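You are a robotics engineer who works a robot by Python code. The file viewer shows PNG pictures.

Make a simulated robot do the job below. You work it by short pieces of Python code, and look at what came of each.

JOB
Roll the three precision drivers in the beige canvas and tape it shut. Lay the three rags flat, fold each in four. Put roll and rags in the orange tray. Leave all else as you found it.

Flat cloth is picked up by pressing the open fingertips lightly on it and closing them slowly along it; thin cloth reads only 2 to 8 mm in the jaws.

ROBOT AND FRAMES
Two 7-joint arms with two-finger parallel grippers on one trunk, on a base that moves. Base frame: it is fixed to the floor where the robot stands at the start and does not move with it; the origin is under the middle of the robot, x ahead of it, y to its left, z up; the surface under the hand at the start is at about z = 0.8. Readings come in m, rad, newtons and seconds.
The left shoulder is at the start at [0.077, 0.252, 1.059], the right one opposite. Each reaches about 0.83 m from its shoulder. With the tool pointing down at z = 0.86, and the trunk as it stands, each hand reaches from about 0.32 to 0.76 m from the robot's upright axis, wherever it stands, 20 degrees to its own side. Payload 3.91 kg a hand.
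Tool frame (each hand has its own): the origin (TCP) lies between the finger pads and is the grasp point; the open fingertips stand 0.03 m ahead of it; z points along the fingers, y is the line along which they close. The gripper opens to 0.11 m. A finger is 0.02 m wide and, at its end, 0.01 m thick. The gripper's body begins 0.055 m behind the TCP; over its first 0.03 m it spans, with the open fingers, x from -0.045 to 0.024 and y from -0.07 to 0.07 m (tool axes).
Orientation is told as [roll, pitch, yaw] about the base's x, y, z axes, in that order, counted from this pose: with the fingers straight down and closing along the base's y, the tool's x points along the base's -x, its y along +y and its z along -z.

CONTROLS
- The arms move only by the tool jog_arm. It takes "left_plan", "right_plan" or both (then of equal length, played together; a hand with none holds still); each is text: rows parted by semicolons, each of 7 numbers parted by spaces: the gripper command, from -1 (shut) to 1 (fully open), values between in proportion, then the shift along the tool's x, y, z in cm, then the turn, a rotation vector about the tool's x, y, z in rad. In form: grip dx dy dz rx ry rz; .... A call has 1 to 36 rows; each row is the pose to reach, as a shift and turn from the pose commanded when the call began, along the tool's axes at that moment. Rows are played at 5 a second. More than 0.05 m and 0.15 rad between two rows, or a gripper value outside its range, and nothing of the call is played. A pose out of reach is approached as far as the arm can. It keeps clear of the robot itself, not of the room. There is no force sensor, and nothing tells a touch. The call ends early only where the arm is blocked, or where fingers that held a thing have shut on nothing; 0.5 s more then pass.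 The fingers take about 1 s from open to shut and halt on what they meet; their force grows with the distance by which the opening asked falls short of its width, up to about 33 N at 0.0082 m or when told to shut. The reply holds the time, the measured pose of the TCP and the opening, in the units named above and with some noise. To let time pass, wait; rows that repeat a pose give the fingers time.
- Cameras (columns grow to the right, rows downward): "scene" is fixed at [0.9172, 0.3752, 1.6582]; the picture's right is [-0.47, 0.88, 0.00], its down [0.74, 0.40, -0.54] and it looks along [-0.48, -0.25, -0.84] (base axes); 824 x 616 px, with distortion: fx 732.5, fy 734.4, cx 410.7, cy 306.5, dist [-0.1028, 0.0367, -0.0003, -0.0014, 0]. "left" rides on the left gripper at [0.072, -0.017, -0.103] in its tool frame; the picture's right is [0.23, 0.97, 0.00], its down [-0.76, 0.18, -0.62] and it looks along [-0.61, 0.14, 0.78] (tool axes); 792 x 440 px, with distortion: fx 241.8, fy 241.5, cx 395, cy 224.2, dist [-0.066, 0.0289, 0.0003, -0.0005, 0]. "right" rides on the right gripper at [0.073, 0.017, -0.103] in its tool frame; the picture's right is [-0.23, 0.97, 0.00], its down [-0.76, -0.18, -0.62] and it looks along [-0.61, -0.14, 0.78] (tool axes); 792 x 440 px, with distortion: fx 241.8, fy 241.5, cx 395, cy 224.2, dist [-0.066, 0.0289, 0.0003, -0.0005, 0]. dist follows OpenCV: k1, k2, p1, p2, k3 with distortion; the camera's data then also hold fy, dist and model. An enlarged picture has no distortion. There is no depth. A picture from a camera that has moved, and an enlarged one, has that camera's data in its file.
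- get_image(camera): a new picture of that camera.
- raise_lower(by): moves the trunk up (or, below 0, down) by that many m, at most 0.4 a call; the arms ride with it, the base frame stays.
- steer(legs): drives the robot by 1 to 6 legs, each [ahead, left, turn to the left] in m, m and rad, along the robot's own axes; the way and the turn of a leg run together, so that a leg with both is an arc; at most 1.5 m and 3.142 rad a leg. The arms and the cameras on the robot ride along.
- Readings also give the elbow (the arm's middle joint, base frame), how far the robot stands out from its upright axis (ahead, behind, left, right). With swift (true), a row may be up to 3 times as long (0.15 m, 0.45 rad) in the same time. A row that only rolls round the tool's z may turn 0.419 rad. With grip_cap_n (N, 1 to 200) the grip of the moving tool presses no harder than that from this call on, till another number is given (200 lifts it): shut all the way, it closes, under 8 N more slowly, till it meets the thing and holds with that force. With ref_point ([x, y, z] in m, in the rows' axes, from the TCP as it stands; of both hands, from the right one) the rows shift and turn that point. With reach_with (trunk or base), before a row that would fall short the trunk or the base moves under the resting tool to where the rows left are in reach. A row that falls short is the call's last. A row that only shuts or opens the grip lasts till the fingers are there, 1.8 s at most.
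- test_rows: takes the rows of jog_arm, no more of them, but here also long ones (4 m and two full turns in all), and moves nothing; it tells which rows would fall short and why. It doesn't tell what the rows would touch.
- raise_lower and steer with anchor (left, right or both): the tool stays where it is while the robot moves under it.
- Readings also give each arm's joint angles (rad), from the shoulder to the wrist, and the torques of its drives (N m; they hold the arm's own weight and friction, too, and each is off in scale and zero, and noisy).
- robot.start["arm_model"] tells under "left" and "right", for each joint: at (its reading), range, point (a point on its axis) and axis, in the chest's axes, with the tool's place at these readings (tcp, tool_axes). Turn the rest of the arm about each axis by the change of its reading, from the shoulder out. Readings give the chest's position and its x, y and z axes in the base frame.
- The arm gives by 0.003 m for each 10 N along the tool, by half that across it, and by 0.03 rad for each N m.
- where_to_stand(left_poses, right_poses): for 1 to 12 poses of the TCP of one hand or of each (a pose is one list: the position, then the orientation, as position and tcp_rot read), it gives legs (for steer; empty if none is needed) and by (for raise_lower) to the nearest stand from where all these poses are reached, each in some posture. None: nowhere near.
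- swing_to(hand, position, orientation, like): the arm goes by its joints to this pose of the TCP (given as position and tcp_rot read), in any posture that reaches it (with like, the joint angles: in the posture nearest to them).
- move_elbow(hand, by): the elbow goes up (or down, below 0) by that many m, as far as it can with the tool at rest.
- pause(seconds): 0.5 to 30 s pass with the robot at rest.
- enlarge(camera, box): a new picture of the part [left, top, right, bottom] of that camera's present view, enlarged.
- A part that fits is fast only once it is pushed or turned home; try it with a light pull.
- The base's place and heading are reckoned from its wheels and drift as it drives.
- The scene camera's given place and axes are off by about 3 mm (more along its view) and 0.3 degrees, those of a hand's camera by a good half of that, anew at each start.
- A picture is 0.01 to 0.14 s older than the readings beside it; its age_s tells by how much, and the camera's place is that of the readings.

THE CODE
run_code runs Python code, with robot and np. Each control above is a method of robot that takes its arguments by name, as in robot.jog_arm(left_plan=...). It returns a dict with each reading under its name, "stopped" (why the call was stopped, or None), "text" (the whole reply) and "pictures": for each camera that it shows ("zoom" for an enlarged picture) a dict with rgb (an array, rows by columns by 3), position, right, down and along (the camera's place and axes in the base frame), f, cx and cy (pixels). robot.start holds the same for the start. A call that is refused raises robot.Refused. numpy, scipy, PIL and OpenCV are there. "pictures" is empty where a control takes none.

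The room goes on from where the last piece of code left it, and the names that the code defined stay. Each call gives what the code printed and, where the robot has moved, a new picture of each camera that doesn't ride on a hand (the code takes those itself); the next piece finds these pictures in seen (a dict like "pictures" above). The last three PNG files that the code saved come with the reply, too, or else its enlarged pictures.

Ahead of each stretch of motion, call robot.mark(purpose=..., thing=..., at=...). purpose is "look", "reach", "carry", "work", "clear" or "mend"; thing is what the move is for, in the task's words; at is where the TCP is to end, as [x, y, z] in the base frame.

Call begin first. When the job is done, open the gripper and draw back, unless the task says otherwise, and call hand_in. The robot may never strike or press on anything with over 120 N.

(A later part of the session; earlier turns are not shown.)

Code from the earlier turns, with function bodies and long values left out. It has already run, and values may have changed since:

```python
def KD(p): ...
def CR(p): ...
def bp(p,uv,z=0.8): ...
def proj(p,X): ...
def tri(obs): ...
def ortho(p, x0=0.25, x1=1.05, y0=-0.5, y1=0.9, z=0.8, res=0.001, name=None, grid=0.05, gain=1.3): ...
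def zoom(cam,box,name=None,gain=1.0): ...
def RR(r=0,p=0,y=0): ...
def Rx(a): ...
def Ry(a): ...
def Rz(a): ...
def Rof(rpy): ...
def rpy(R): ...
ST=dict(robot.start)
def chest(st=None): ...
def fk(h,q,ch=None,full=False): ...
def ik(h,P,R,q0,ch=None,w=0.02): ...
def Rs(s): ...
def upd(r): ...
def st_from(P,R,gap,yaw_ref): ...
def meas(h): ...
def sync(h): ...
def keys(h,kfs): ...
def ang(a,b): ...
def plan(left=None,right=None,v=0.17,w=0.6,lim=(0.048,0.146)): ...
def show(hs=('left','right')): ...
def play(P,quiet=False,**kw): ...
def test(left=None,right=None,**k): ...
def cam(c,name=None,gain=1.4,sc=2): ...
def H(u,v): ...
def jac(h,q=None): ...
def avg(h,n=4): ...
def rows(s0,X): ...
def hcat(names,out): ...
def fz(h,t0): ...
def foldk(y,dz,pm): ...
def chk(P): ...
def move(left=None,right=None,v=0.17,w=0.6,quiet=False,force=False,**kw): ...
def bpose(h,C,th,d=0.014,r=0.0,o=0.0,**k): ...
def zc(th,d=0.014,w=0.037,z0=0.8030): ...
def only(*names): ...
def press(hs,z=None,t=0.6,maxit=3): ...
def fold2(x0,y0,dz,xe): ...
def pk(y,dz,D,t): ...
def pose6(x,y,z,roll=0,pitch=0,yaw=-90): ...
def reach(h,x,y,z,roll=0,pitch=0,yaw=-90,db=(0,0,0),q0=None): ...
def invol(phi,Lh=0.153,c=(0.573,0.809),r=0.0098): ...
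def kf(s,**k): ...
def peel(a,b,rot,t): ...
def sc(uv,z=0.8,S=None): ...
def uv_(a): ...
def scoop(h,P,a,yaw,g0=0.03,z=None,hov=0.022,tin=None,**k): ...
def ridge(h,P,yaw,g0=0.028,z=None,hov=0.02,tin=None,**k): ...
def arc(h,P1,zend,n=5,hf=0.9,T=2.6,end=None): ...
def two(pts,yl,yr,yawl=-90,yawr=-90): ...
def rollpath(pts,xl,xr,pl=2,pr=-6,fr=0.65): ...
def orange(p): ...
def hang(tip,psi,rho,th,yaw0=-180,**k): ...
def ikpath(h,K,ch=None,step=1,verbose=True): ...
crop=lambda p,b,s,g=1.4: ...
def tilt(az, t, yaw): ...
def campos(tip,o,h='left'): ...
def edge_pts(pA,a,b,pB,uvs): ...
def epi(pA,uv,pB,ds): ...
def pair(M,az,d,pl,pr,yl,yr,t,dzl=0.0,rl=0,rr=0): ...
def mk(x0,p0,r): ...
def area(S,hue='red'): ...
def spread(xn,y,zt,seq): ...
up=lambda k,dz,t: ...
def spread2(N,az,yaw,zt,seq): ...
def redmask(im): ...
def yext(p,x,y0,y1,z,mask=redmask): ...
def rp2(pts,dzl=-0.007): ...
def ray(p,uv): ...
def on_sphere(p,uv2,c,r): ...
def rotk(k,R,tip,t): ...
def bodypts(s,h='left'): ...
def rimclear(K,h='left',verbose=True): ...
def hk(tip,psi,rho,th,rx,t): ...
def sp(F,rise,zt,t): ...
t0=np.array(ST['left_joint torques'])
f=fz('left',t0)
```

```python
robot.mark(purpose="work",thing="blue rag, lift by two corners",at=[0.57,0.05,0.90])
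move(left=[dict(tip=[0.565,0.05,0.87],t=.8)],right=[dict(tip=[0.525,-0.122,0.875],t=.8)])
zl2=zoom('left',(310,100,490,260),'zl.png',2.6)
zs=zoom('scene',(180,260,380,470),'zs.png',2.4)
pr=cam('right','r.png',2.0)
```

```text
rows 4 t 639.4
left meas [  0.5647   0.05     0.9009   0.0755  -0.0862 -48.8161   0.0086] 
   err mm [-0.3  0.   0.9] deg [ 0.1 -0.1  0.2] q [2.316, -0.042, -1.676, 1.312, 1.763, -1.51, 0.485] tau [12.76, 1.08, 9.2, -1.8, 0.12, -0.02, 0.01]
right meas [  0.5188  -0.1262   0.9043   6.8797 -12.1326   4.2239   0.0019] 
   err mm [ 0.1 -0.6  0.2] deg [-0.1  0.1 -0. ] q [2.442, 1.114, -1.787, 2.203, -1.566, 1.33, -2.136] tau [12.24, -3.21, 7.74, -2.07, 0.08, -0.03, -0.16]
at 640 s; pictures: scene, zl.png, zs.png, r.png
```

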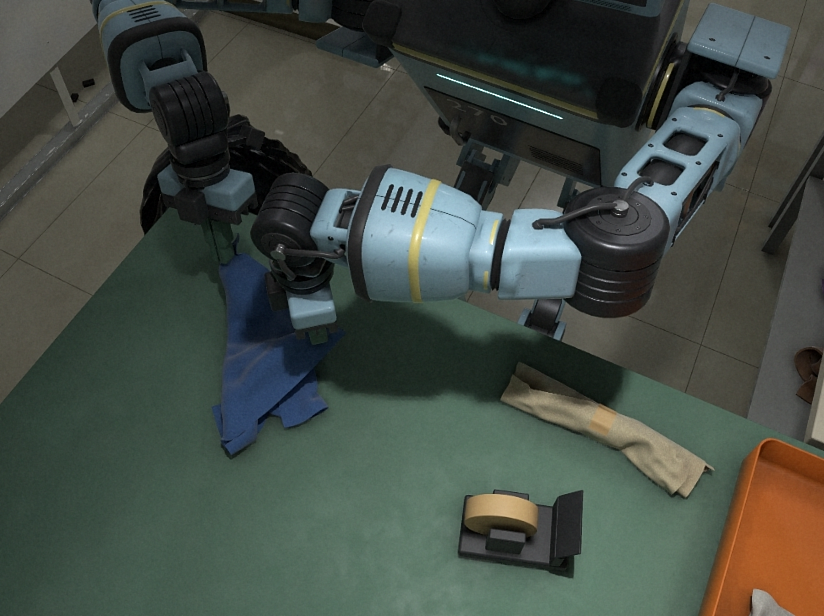

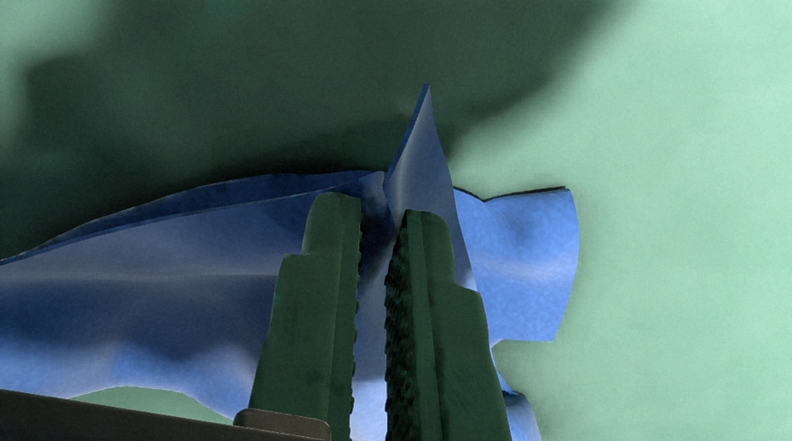

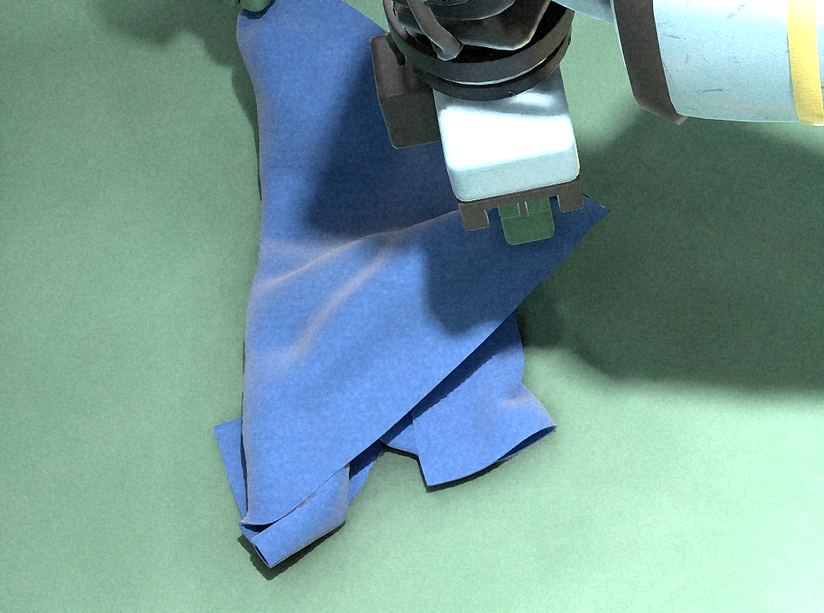

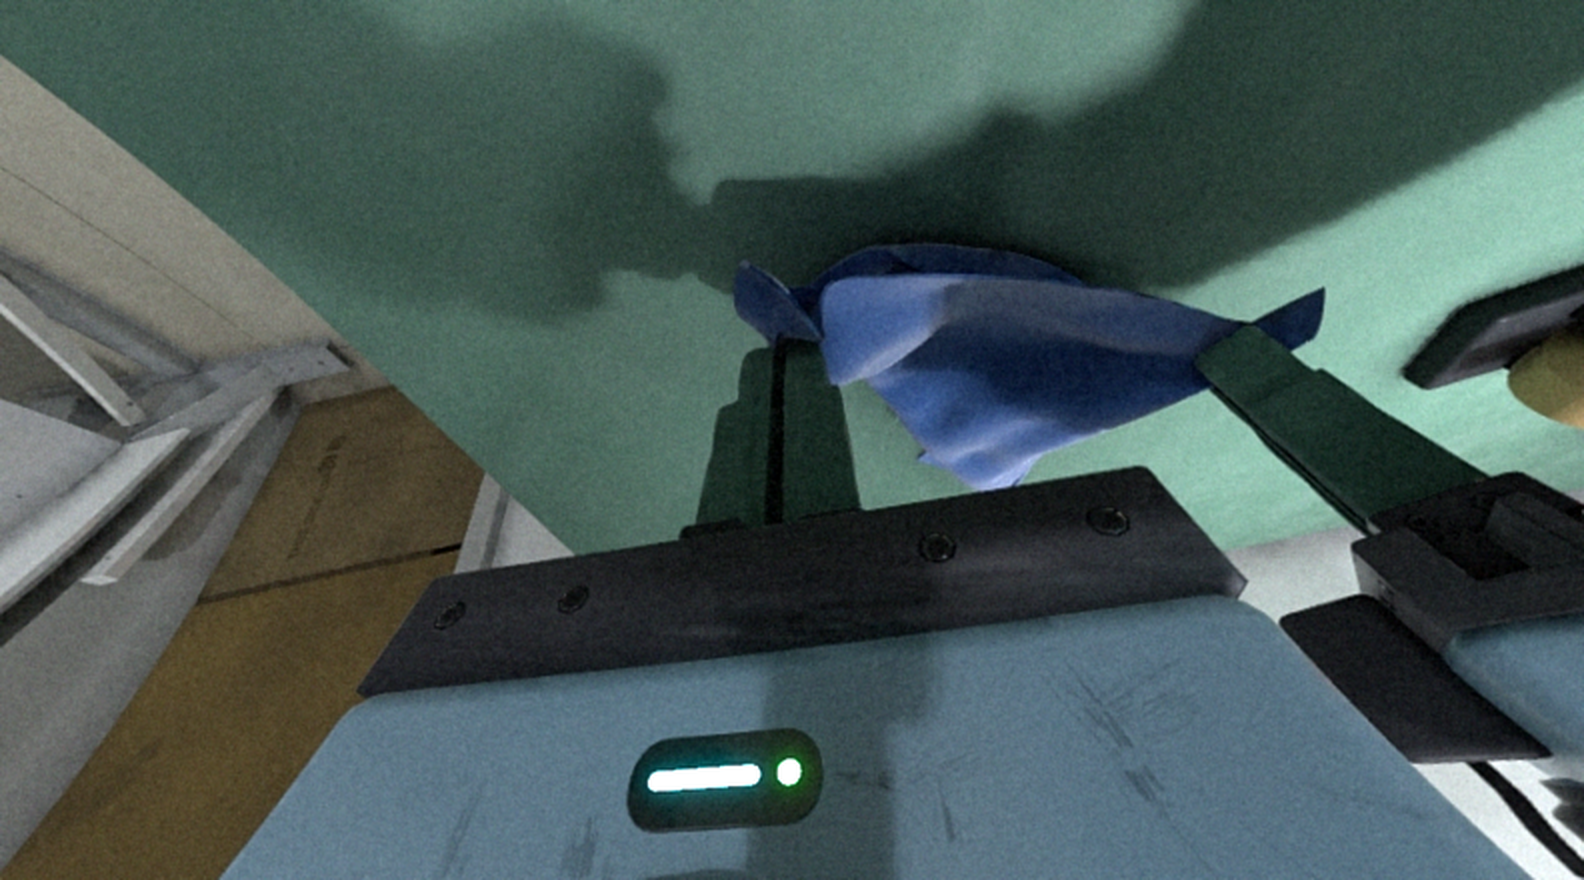

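```python
def tw(x,z,pitch,t,yc=0.11,d=0.186,yl=-22,yr=28,rr=9,dx=0.0):
    return (dict(tip=[x+dx/2,yc+d/2,z],roll=-rr,pitch=pitch,yaw=yl,t=t),dict(tip=[x-dx/2,yc-d/2,z],roll=rr,pitch=pitch,yaw=yr,t=t))
KK=[tw(0.62,1.0,-14,1.1,yc=0.03,d=0.182,yl=-32,yr=18,dx=0.015),tw(0.755,1.165,-32,1.5)]
KL=[k[0] for k in KK];KR=[k[1] for k in KK]
P=plan(KL,KR);print(chk(P))
def tips(X): return np.array([s[:3]+0.03*Rs(s)[:,2] for s in X])
print(np.round([np.linalg.norm(bodypts(a)[:,None]-bodypts(b)[None],axis=2).min() for a,b in zip(P['left'],P['right'])],3))
print(np.round(np.linalg.norm(tips(P['left'])-tips(P['right']),axis=1),3))
```

```text
every row is in reach
[0.03  0.032 0.036 0.04  0.043 0.046 0.047 0.048 0.049 0.049 0.049 0.05  0.05  0.051 0.051]
[0.177 0.177 0.178 0.179 0.18  0.181 0.183 0.184 0.185 0.185 0.186 0.186 0.186 0.186 0.186]
at 640 s; pictures: scene
```

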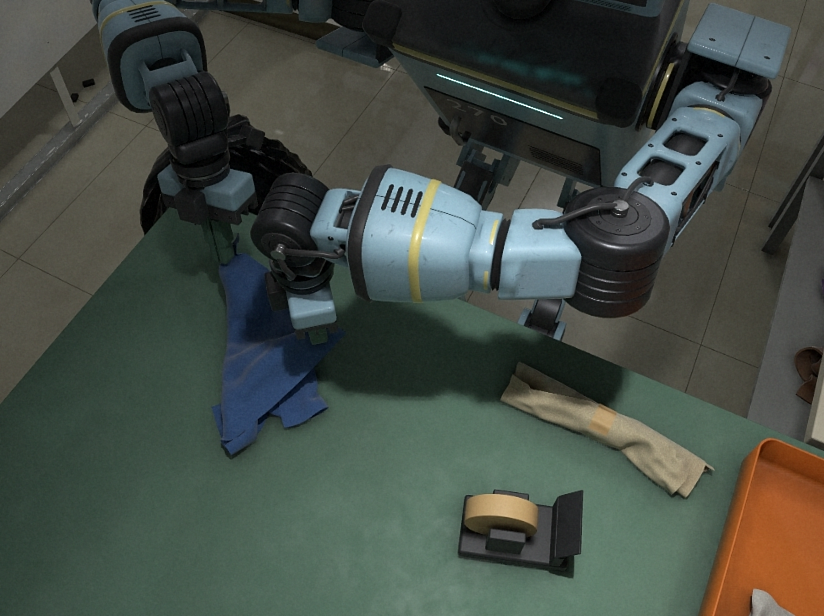

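```python
robot.mark(purpose="work",thing="blue rag, hang it open by two corners",at=[0.74,0.2,1.19])
move(left=KL,right=KR)
pl=cam('left','l.png',1.8);pr=cam('right','r.png',2.0)
zs=zoom('scene',(120,250,480,610),'zs.png',2.0)
```

```text
rows 14 t 642.7
left meas [  0.7398   0.2078   1.1902  -9.1889 -31.6875 -21.9938   0.0084] 
   err mm [0.5 0.1 0.1] deg [-0.2  0.3  0. ] q [2.649, 0.182, -1.506, 0.894, 1.623, -1.482, 0.321] tau [13.81, 3.34, 5.93, -2.08, -0.57, 0.25, 0.06]
right meas [  0.7386   0.0139   1.1905   9.2529 -32.0915  28.0709   0.0019] 
   err mm [-0.7  1.6  0.4] deg [ 0.3 -0.1  0.1] q [2.679, 0.304, -1.569, 0.997, -1.464, 1.452, -2.946] tau [19.27, 2.04, 5.29, -3.21, -0.7, -0.08, -0.12]
at 646 s; pictures: scene, l.png, r.png, zs.png
```

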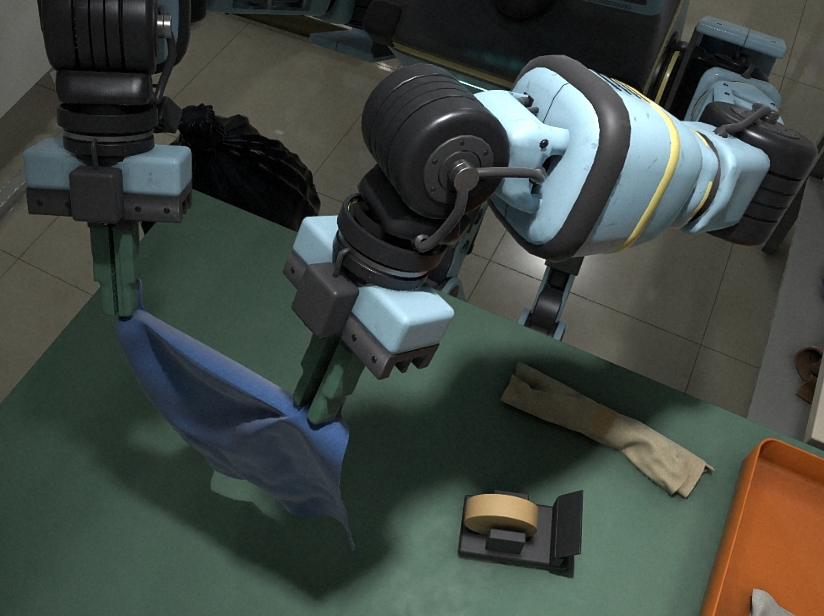

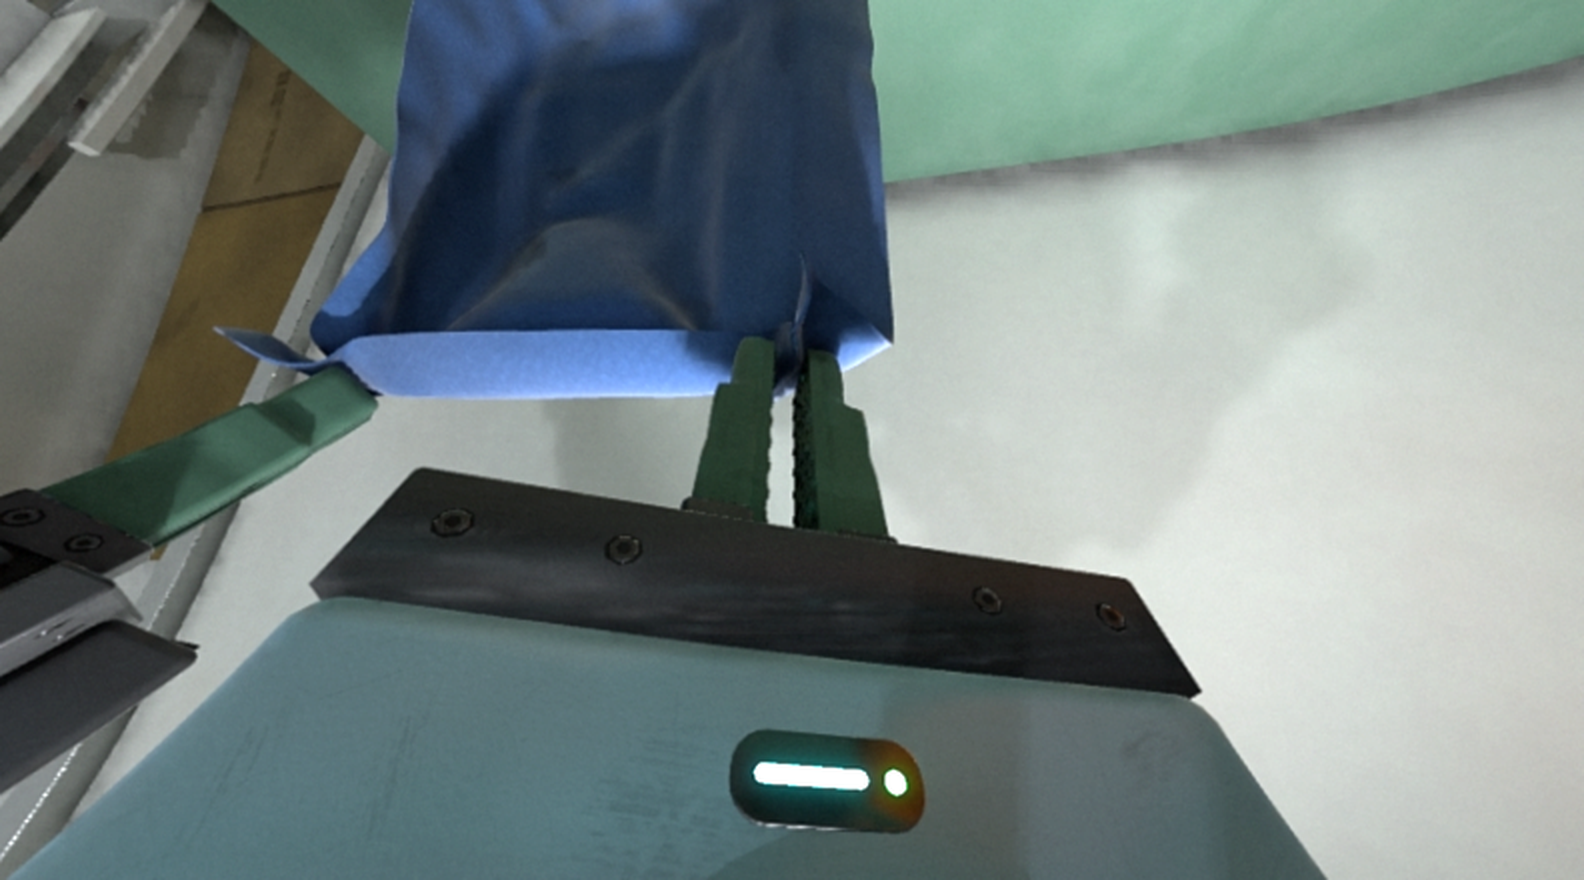

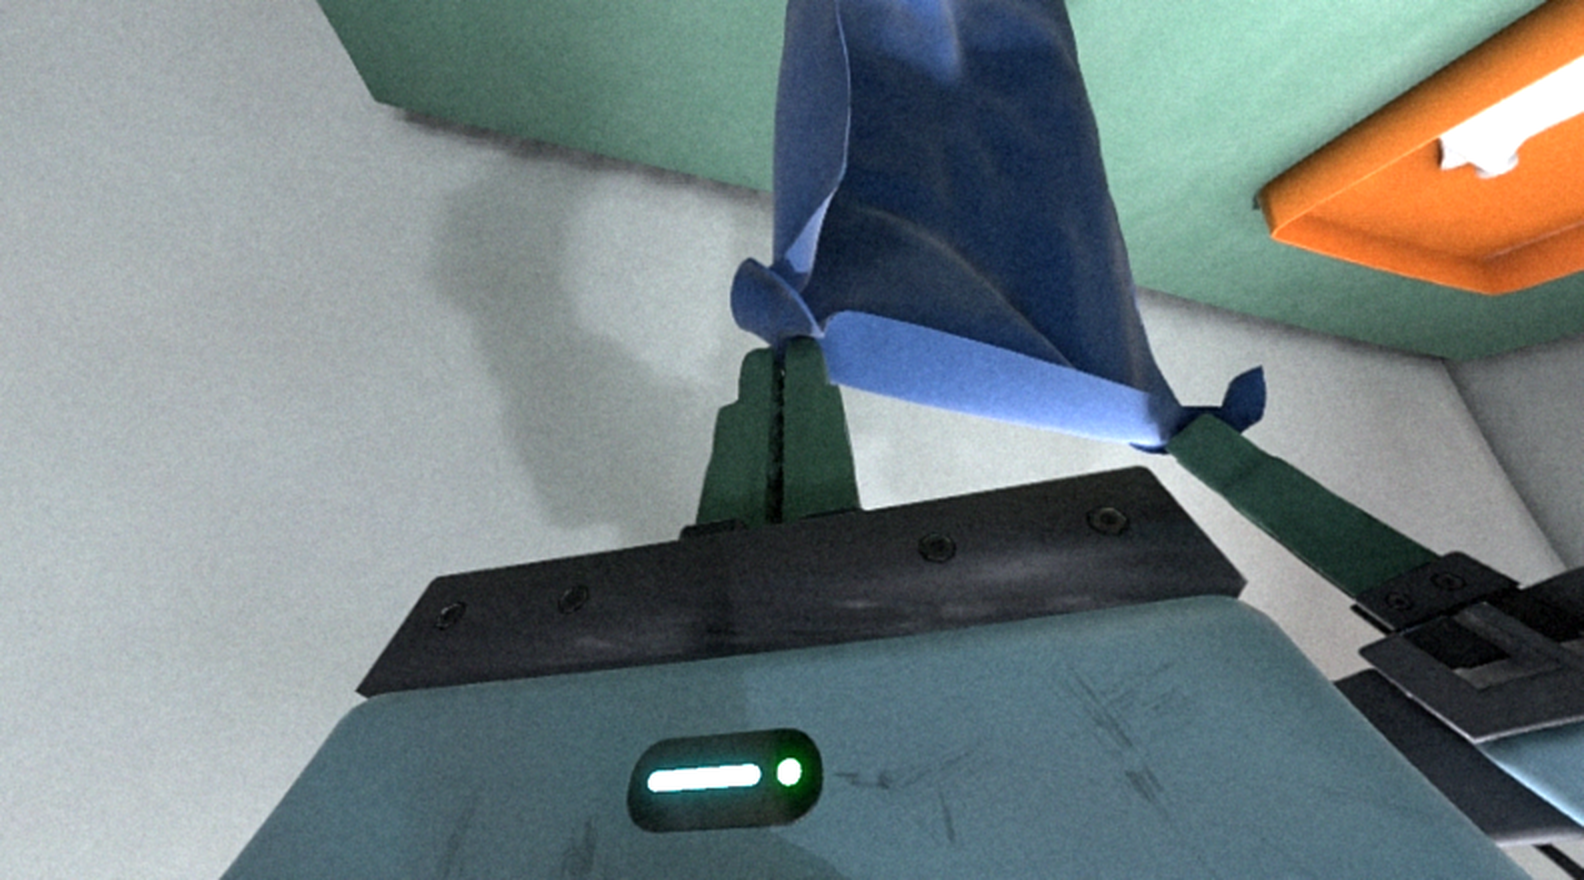

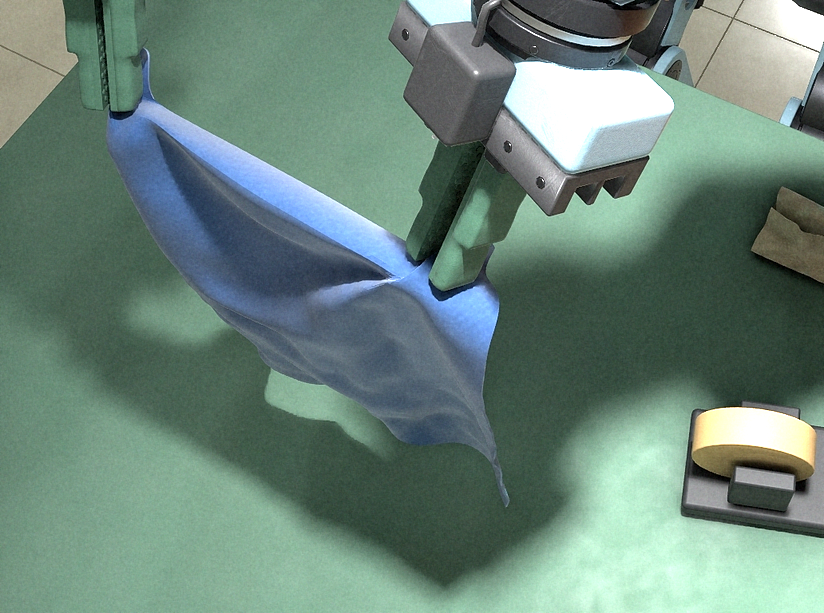

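```python
def tw(x,z,pitch,t,yc=0.11,d=0.184,yl=-22,yr=26,rl=-9,rr=9,dx=0.0,dzl=0.0):
    return (dict(tip=[x+dx/2,yc+d/2,z+dzl],roll=rl,pitch=pitch,yaw=yl,t=t),dict(tip=[x-dx/2,yc-d/2,z],roll=rr,pitch=pitch,yaw=yr,t=t))
K1=[tw(0.76,1.145,-33,1.0,yc=0.0,rl=-20,rr=-5,yr=28,yl=-18),tw(0.735,1.10,-27,.5,yc=0.008,rl=-19,rr=-5,yr=28,yl=-18),tw(0.68,1.04,-17,.7,yc=0.035,rl=-18,rr=-4,yr=28,yl=-18)]
K2=[tw(0.535,0.875,-20,1.4,yc=0.10,rl=-12,rr=2,yr=30),tw(0.475,0.82,-14,.7,yc=0.11,rl=-8,rr=5,yr=32)]
KL=[k[0] for k in K1+K2];KR=[k[1] for k in K1+K2]
P=plan(KL,KR);print(chk(P))
print(np.round([np.linalg.norm(bodypts(a)[:,None]-bodypts(b)[None],axis=2).min() for a,b in zip(P['left'],P['right'])],3))
print(np.round(np.linalg.norm(tips(P['left'])-tips(P['right']),axis=1),3))
ikpath('right',KR,step=4)
```

```text
every row is in reach
[0.051 0.05  0.05  0.049 0.047 0.047 0.047 0.046 0.045 0.045 0.045 0.045 0.045 0.045 0.045 0.045 0.045 0.044 0.044 0.044 0.044 0.043 0.042 0.042]
[0.186 0.186 0.185 0.185 0.184 0.184 0.184 0.184 0.184 0.184 0.184 0.184 0.184 0.184 0.184 0.184 0.184 0.184 0.184 0.184 0.184 0.184 0.184 0.184]
0 [  0.74   0.01   1.19   9.   -32.    28.  ] [ 2.67  0.31 -1.57  1.   -1.47  1.45 -2.94] 0.0 0.0
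4 [  0.74  -0.08   1.18  -3.91 -32.94  28.  ] [ 2.7   0.44 -1.68  1.1  -1.58  1.5  -2.96] 0.0 0.0
8 [  0.72  -0.08   1.13  -5.   -27.    28.  ] [ 2.66  0.49 -1.71  1.25 -1.56  1.54 -2.88] 0.0 0.0
12 [  0.67  -0.05   1.07  -4.   -17.    28.  ] [ 2.62  0.53 -1.72  1.44 -1.45  1.59 -2.74] 0.0 0.0
16 [  0.59  -0.02   0.97  -0.87 -18.82  28.85] [ 2.52  0.64 -1.75  1.93 -1.58  1.44 -2.36] 0.0 0.0
20 [  0.51   0.01   0.89   2.89 -19.15  30.5 ] [ 2.39  0.67 -1.81  2.25 -1.81  1.34 -2.05] 0.0 0.0
at 646 s; pictures: scene
```

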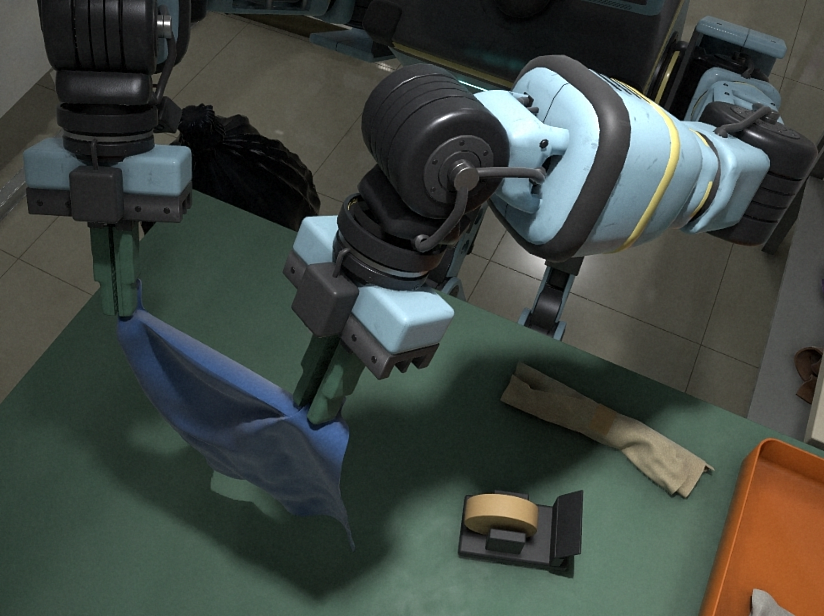

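```python
robot.mark(purpose="work",thing="blue rag, lay it flat",at=[0.45,0.2,0.83])
move(left=[k[0] for k in K1],right=[k[1] for k in K1])
pl=cam('left','l.png',1.8);pr=cam('right','r.png',2.0)
zs=zoom('scene',(60,250,420,610),'zs.png',2.0)
```

```text
rows 12 t 648.8
left meas [  0.6716   0.1356   1.0681 -18.1593 -17.1941 -17.8902   0.0086] 
   err mm [-0.1 -0.7  0.8] deg [-0.2 -0.2  0.1] q [2.48, 0.255, -1.506, 1.278, 1.749, -1.381, 0.702] tau [13.29, 2.37, 8.62, -2.33, -0.15, -0.05, 0.0]
right meas [  0.6711  -0.0554   1.0681  -3.8376 -16.9429  27.7838   0.0019] 
   err mm [-0.2 -0.5 -0.5] deg [ 0.2  0.1 -0.2] q [2.621, 0.534, -1.703, 1.435, -1.454, 1.604, -2.737] tau [17.57, 0.08, 7.29, -3.7, -0.4, 0.42, -0.09]
at 649 s; pictures: scene, l.png, r.png, zs.png
```

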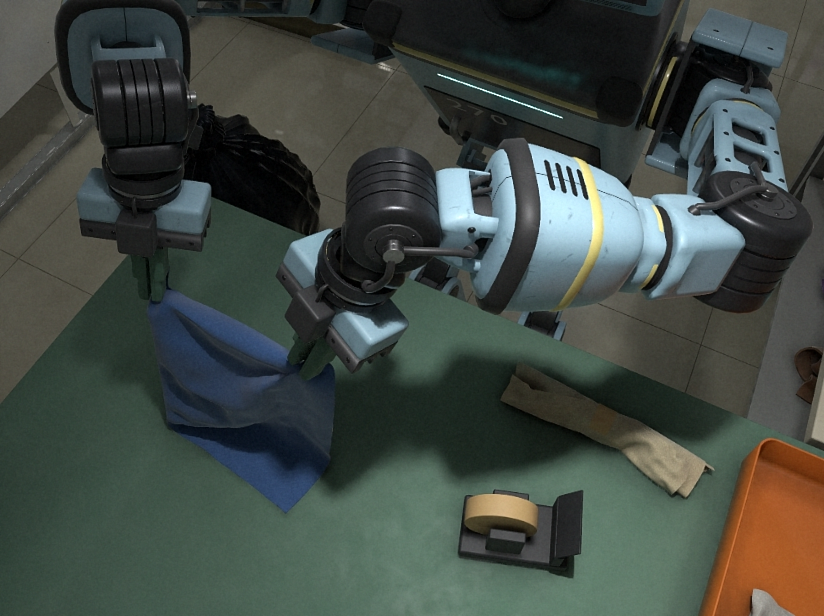

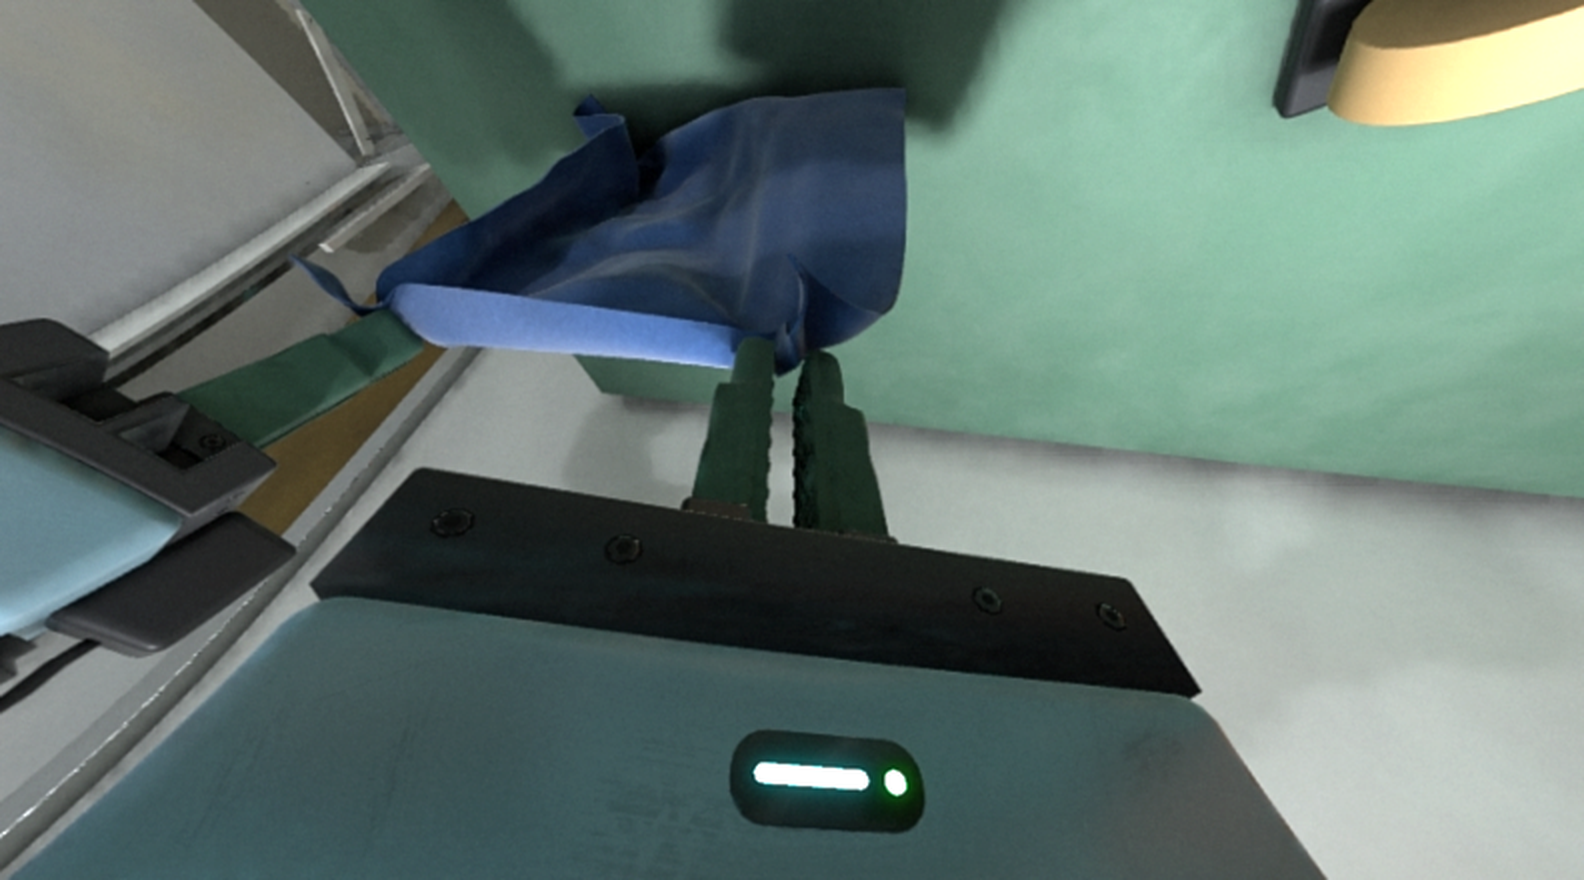

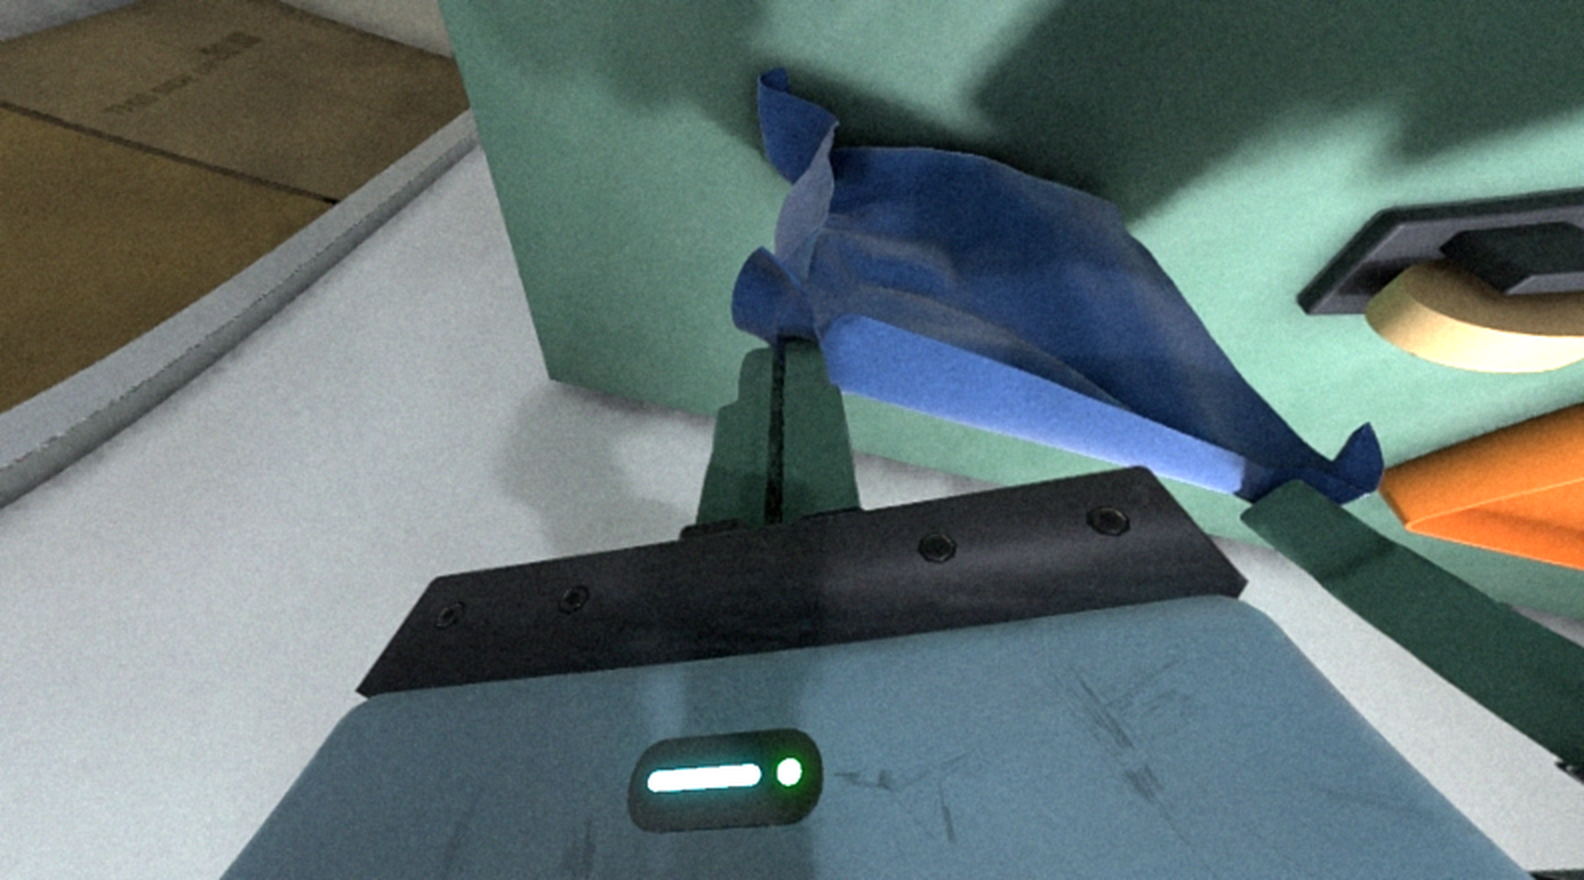

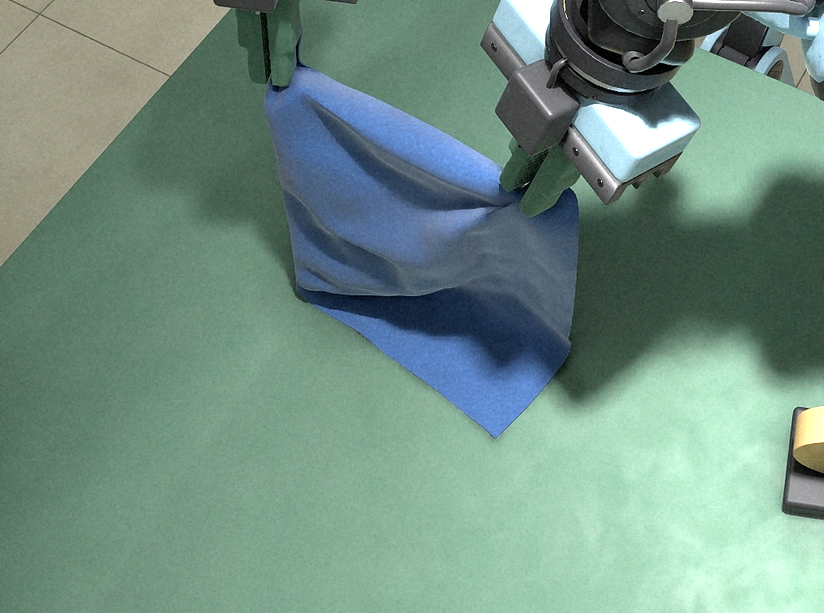

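```python
K1=[tw(0.68,1.08,-19,.6,yc=0.045,d=0.176,dzl=-0.052,rl=-20,rr=-8,yr=28,yl=-18),tw(0.672,1.045,-19,.5,yc=0.10,d=0.176,dzl=-0.052,rl=-20,rr=-8,yr=28,yl=-18),tw(0.655,1.01,-19,.5,yc=0.145,d=0.177,dzl=-0.048,rl=-19,rr=-7,yr=28,yl=-18)]
KL=[k[0] for k in K1];KR=[k[1] for k in K1]
P=plan(KL,KR);print(chk(P))
print(np.round([np.linalg.norm(bodypts(a)[:,None]-bodypts(b)[None],axis=2).min() for a,b in zip(P['left'],P['right'])],3))
print(np.round(np.linalg.norm(tips(P['left'])-tips(P['right']),axis=1),3))
print(np.round([bodypts(s)[:,2].min() for s in P['left']],3))
move(left=KL,right=KR)
pl=cam('left','l.png',1.8);pr=cam('right','r.png',2.0)
zs=zoom('scene',(100,250,460,610),'zs.png',2.0)
```

```text
every row is in reach
[0.045 0.043 0.04  0.038 0.038 0.038 0.038 0.038 0.038 0.038]
[0.184 0.184 0.184 0.184 0.183 0.183 0.184 0.183 0.183 0.183]
[1.033 1.031 1.027 1.021 1.011 0.998 0.986 0.973 0.961 0.955]
rows 9 t 651.6
left meas [  0.6452   0.2424   0.9884 -19.1081 -18.8464 -17.8005   0.0084] 
   err mm [-0.6 -0.9 -0.4] deg [-0.1  0.2  0.2] q [2.363, 0.635, -1.555, 1.696, 1.648, -1.243, 0.719] tau [12.72, -0.21, 10.57, -1.45, 0.0, 0.35, 0.09]
right meas [  0.6447   0.0595   1.0379  -6.7397 -19.1     28.0276   0.0019] 
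   err mm [-0.6 -0.7 -0.3] deg [ 0.3 -0.1  0. ] q [2.604, 0.295, -1.723, 1.473, -1.485, 1.576, -2.466] tau [17.62, 0.56, 7.51, -3.93, -0.17, 0.15, -0.13]
at 652 s; pictures: scene, l.png, r.png, zs.png
```

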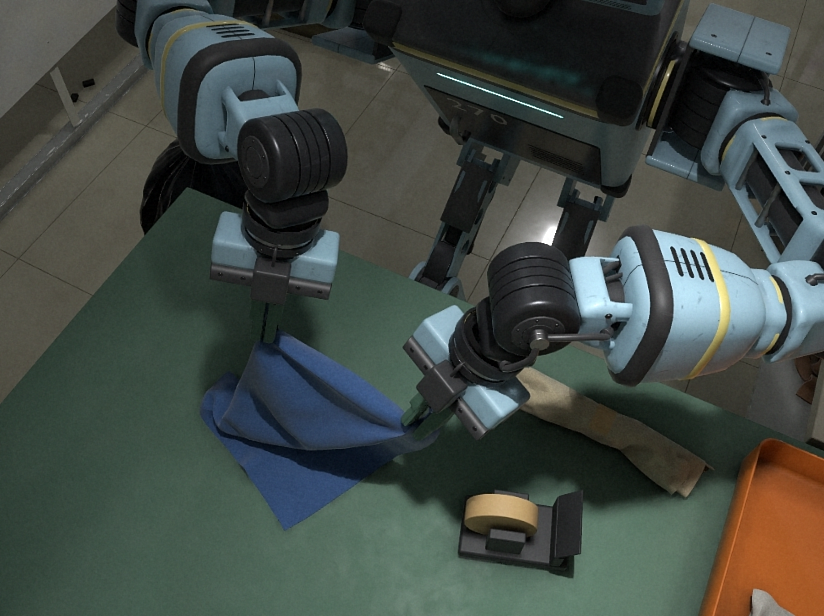

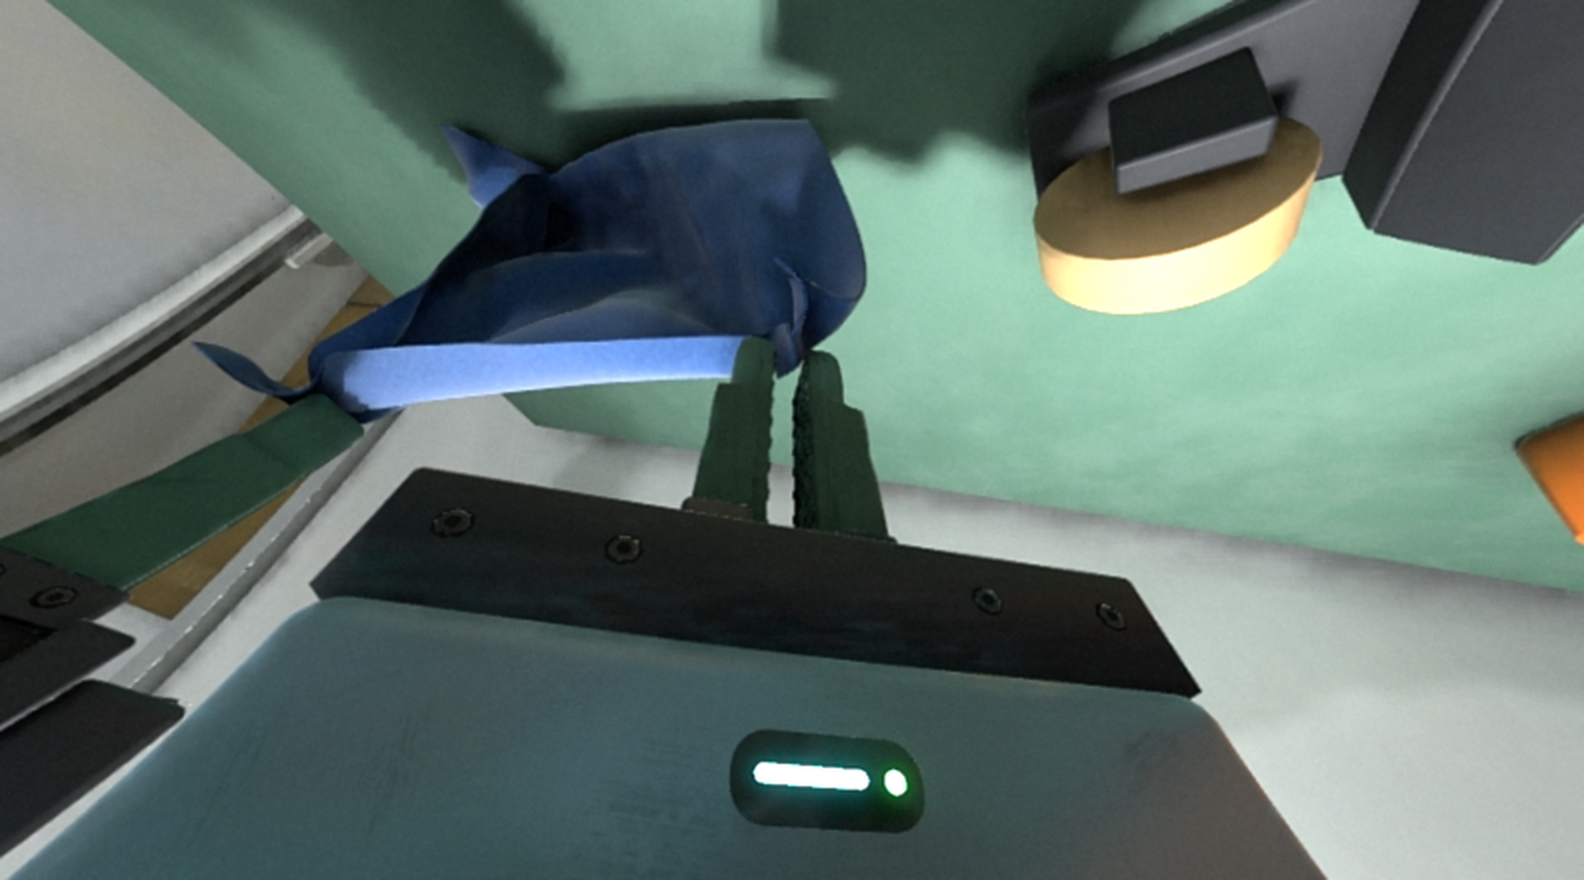

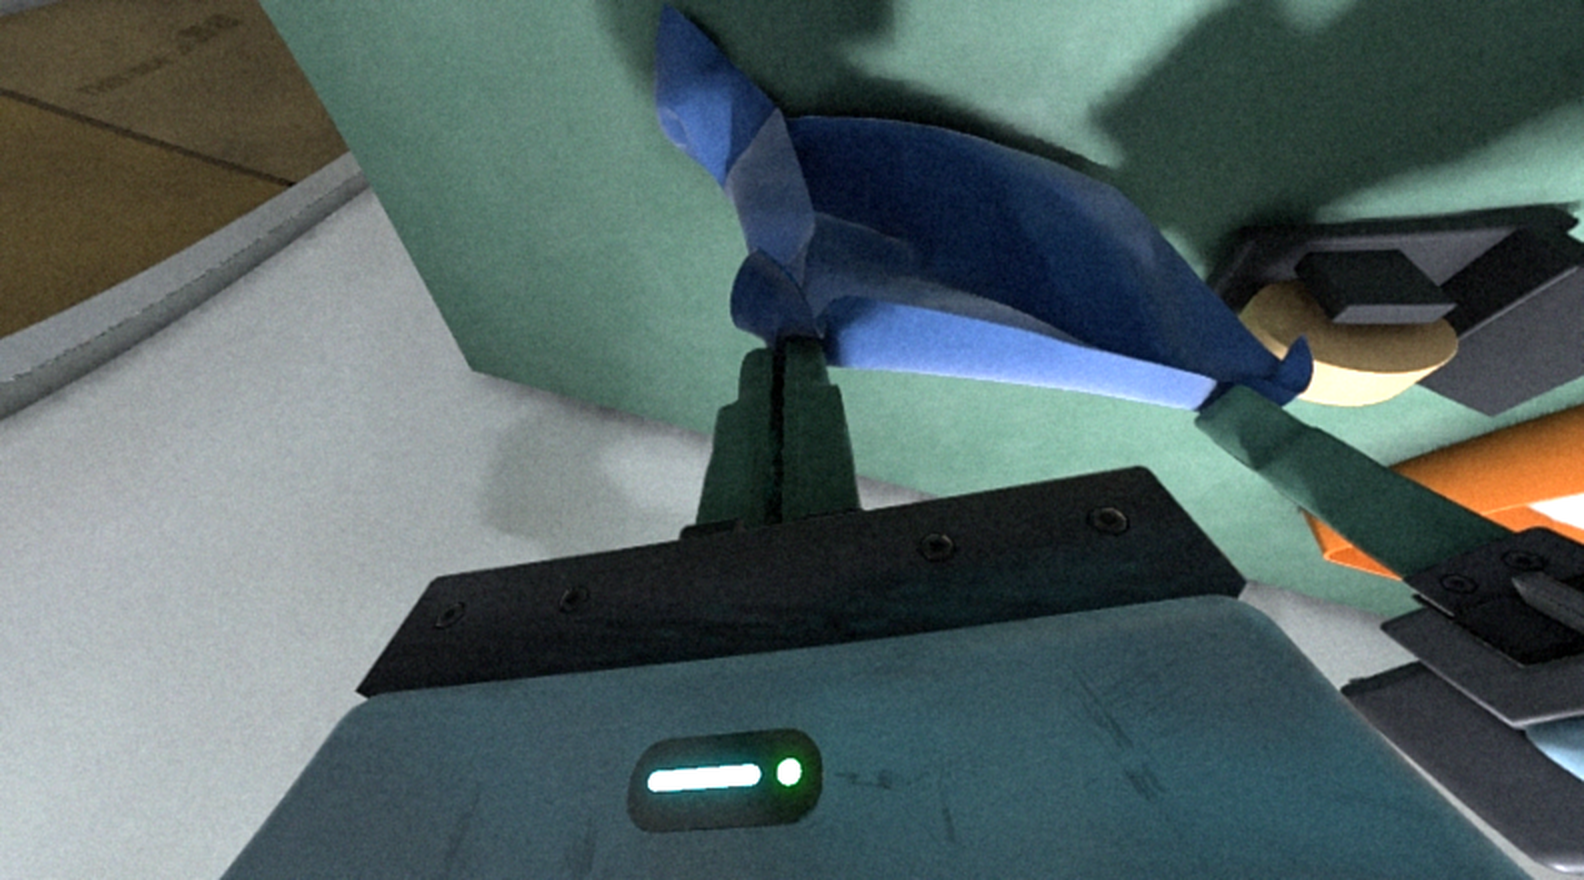

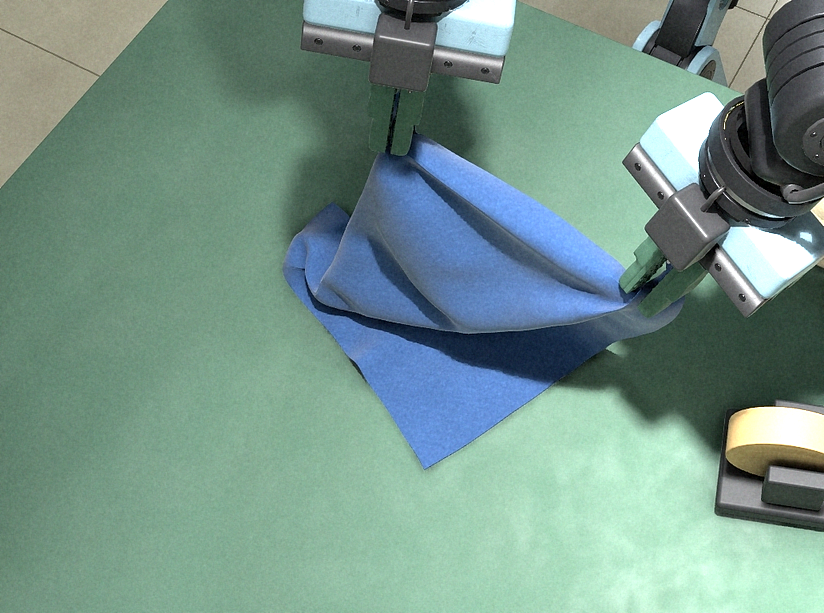

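```python
def pr2(R,az,dzl,pitch,t,rl,rr,yl,yr,d=0.184):
    h=np.sqrt(d*d-dzl*dzl);L=np.array(R)+[h*np.cos(np.radians(az)),h*np.sin(np.radians(az)),dzl]
    return dict(tip=list(L),roll=rl,pitch=pitch,yaw=yl,t=t),dict(tip=list(R),roll=rr,pitch=pitch,yaw=yr,t=t)
K=[pr2((0.545,0.07,0.96),70,-0.032,-20,.8,-18,-6,-34,14),pr2((0.46,0.068,0.88),66,-0.015,-18,.8,-14,-2,-40,12),pr2((0.428,0.055,0.828),67,-0.003,-12,.6,-10,2,-42,12)]
KL=[k[0] for k in K];KR=[k[1] for k in K]
P=plan(KL,KR);print(chk(P));print([np.round(k['tip'],3) for k in KL])
print(np.round([np.linalg.norm(bodypts(a)[:,None]-bodypts(b)[None],axis=2).min() for a,b in zip(P['left'],P['right'])],3))
print(np.round(np.linalg.norm(tips(P['left'])-tips(P['right']),axis=1),3))
print(np.round([bodypts(s)[:,1].max() for s in P['left']],3));ikpath('right',KR,step=4)
```

```text
every row is in reach
[array([0.607, 0.24 , 0.928]), array([0.535, 0.236, 0.865]), array([0.5  , 0.224, 0.825])]
[0.038 0.037 0.037 0.038 0.04  0.042 0.042 0.042 0.041 0.041 0.04  0.04 ]
[0.183 0.182 0.181 0.182 0.184 0.186 0.186 0.185 0.184 0.183 0.184 0.184]
[0.349 0.351 0.352 0.352 0.351 0.349 0.346 0.341 0.336 0.329 0.321 0.316]
0 [  0.65   0.06   1.04  -7.   -19.    28.  ] [ 2.59  0.29 -1.73  1.47 -1.49  1.57 -2.46] 0.0 0.0
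4 [  0.53   0.07   0.99  -6.   -20.    14.  ] [ 2.61  0.37 -1.73  1.95 -1.51  1.52 -1.82] 0.0 0.0
8 [  0.45   0.07   0.91  -2.   -18.    12.  ] [ 2.5   0.4  -1.78  2.28 -1.66  1.43 -1.46] 0.0 0.0
at 652 s; pictures: scene
```

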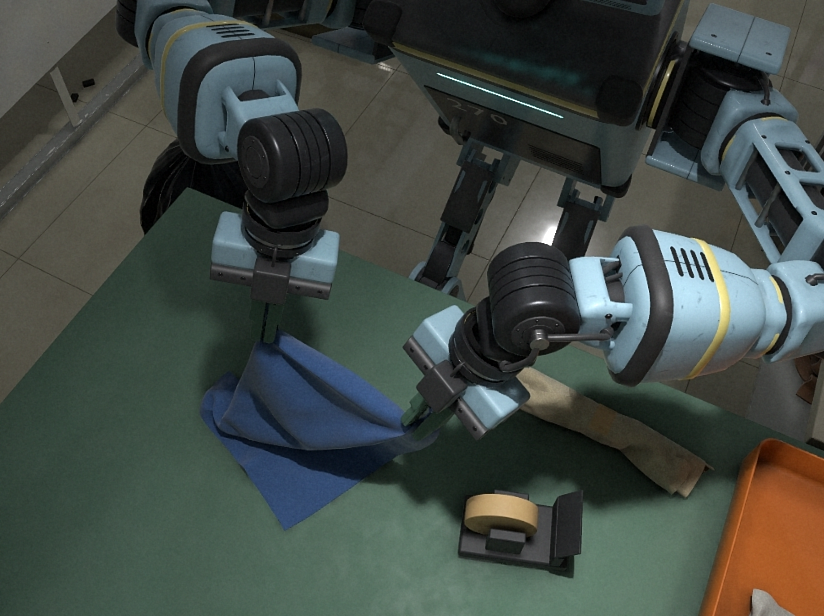

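```python
move(left=KL,right=KR)
pl=cam('left','l.png',1.8)
S=robot.get_image(camera="scene")["pictures"]["scene"]
zs=zoom('scene',(130,230,490,590),'zs.png',2.0)
ortho(S,0.36,0.88,-0.2,0.34,0.80,0.0007,'o.png',gain=2.0);
```

```text
rows 11 t 654.6
left meas [  0.4934   0.2295   0.8533 -10.2002 -11.6997 -41.9841   0.0086] 
   err mm [-0.3 -0.1 -0.6] deg [-0.2  0.3  0. ] q [2.238, 0.665, -1.724, 2.215, 1.365, -1.267, 0.836] tau [10.11, 1.0, 9.2, -1.04, -0.17, -0.12, 0.02]
right meas [  0.4212   0.0545   0.8568   2.1214 -11.7948  11.9428   0.0019] 
   err mm [-0.6  0.5 -0.5] deg [ 0.1  0.2 -0.1] q [2.414, 0.471, -1.855, 2.375, -1.73, 1.319, -1.433] tau [13.76, -0.1, 6.34, -1.43, 0.36, 0.38, -0.13]
at 655 s; pictures: scene, l.png, zs.png, o.png
```

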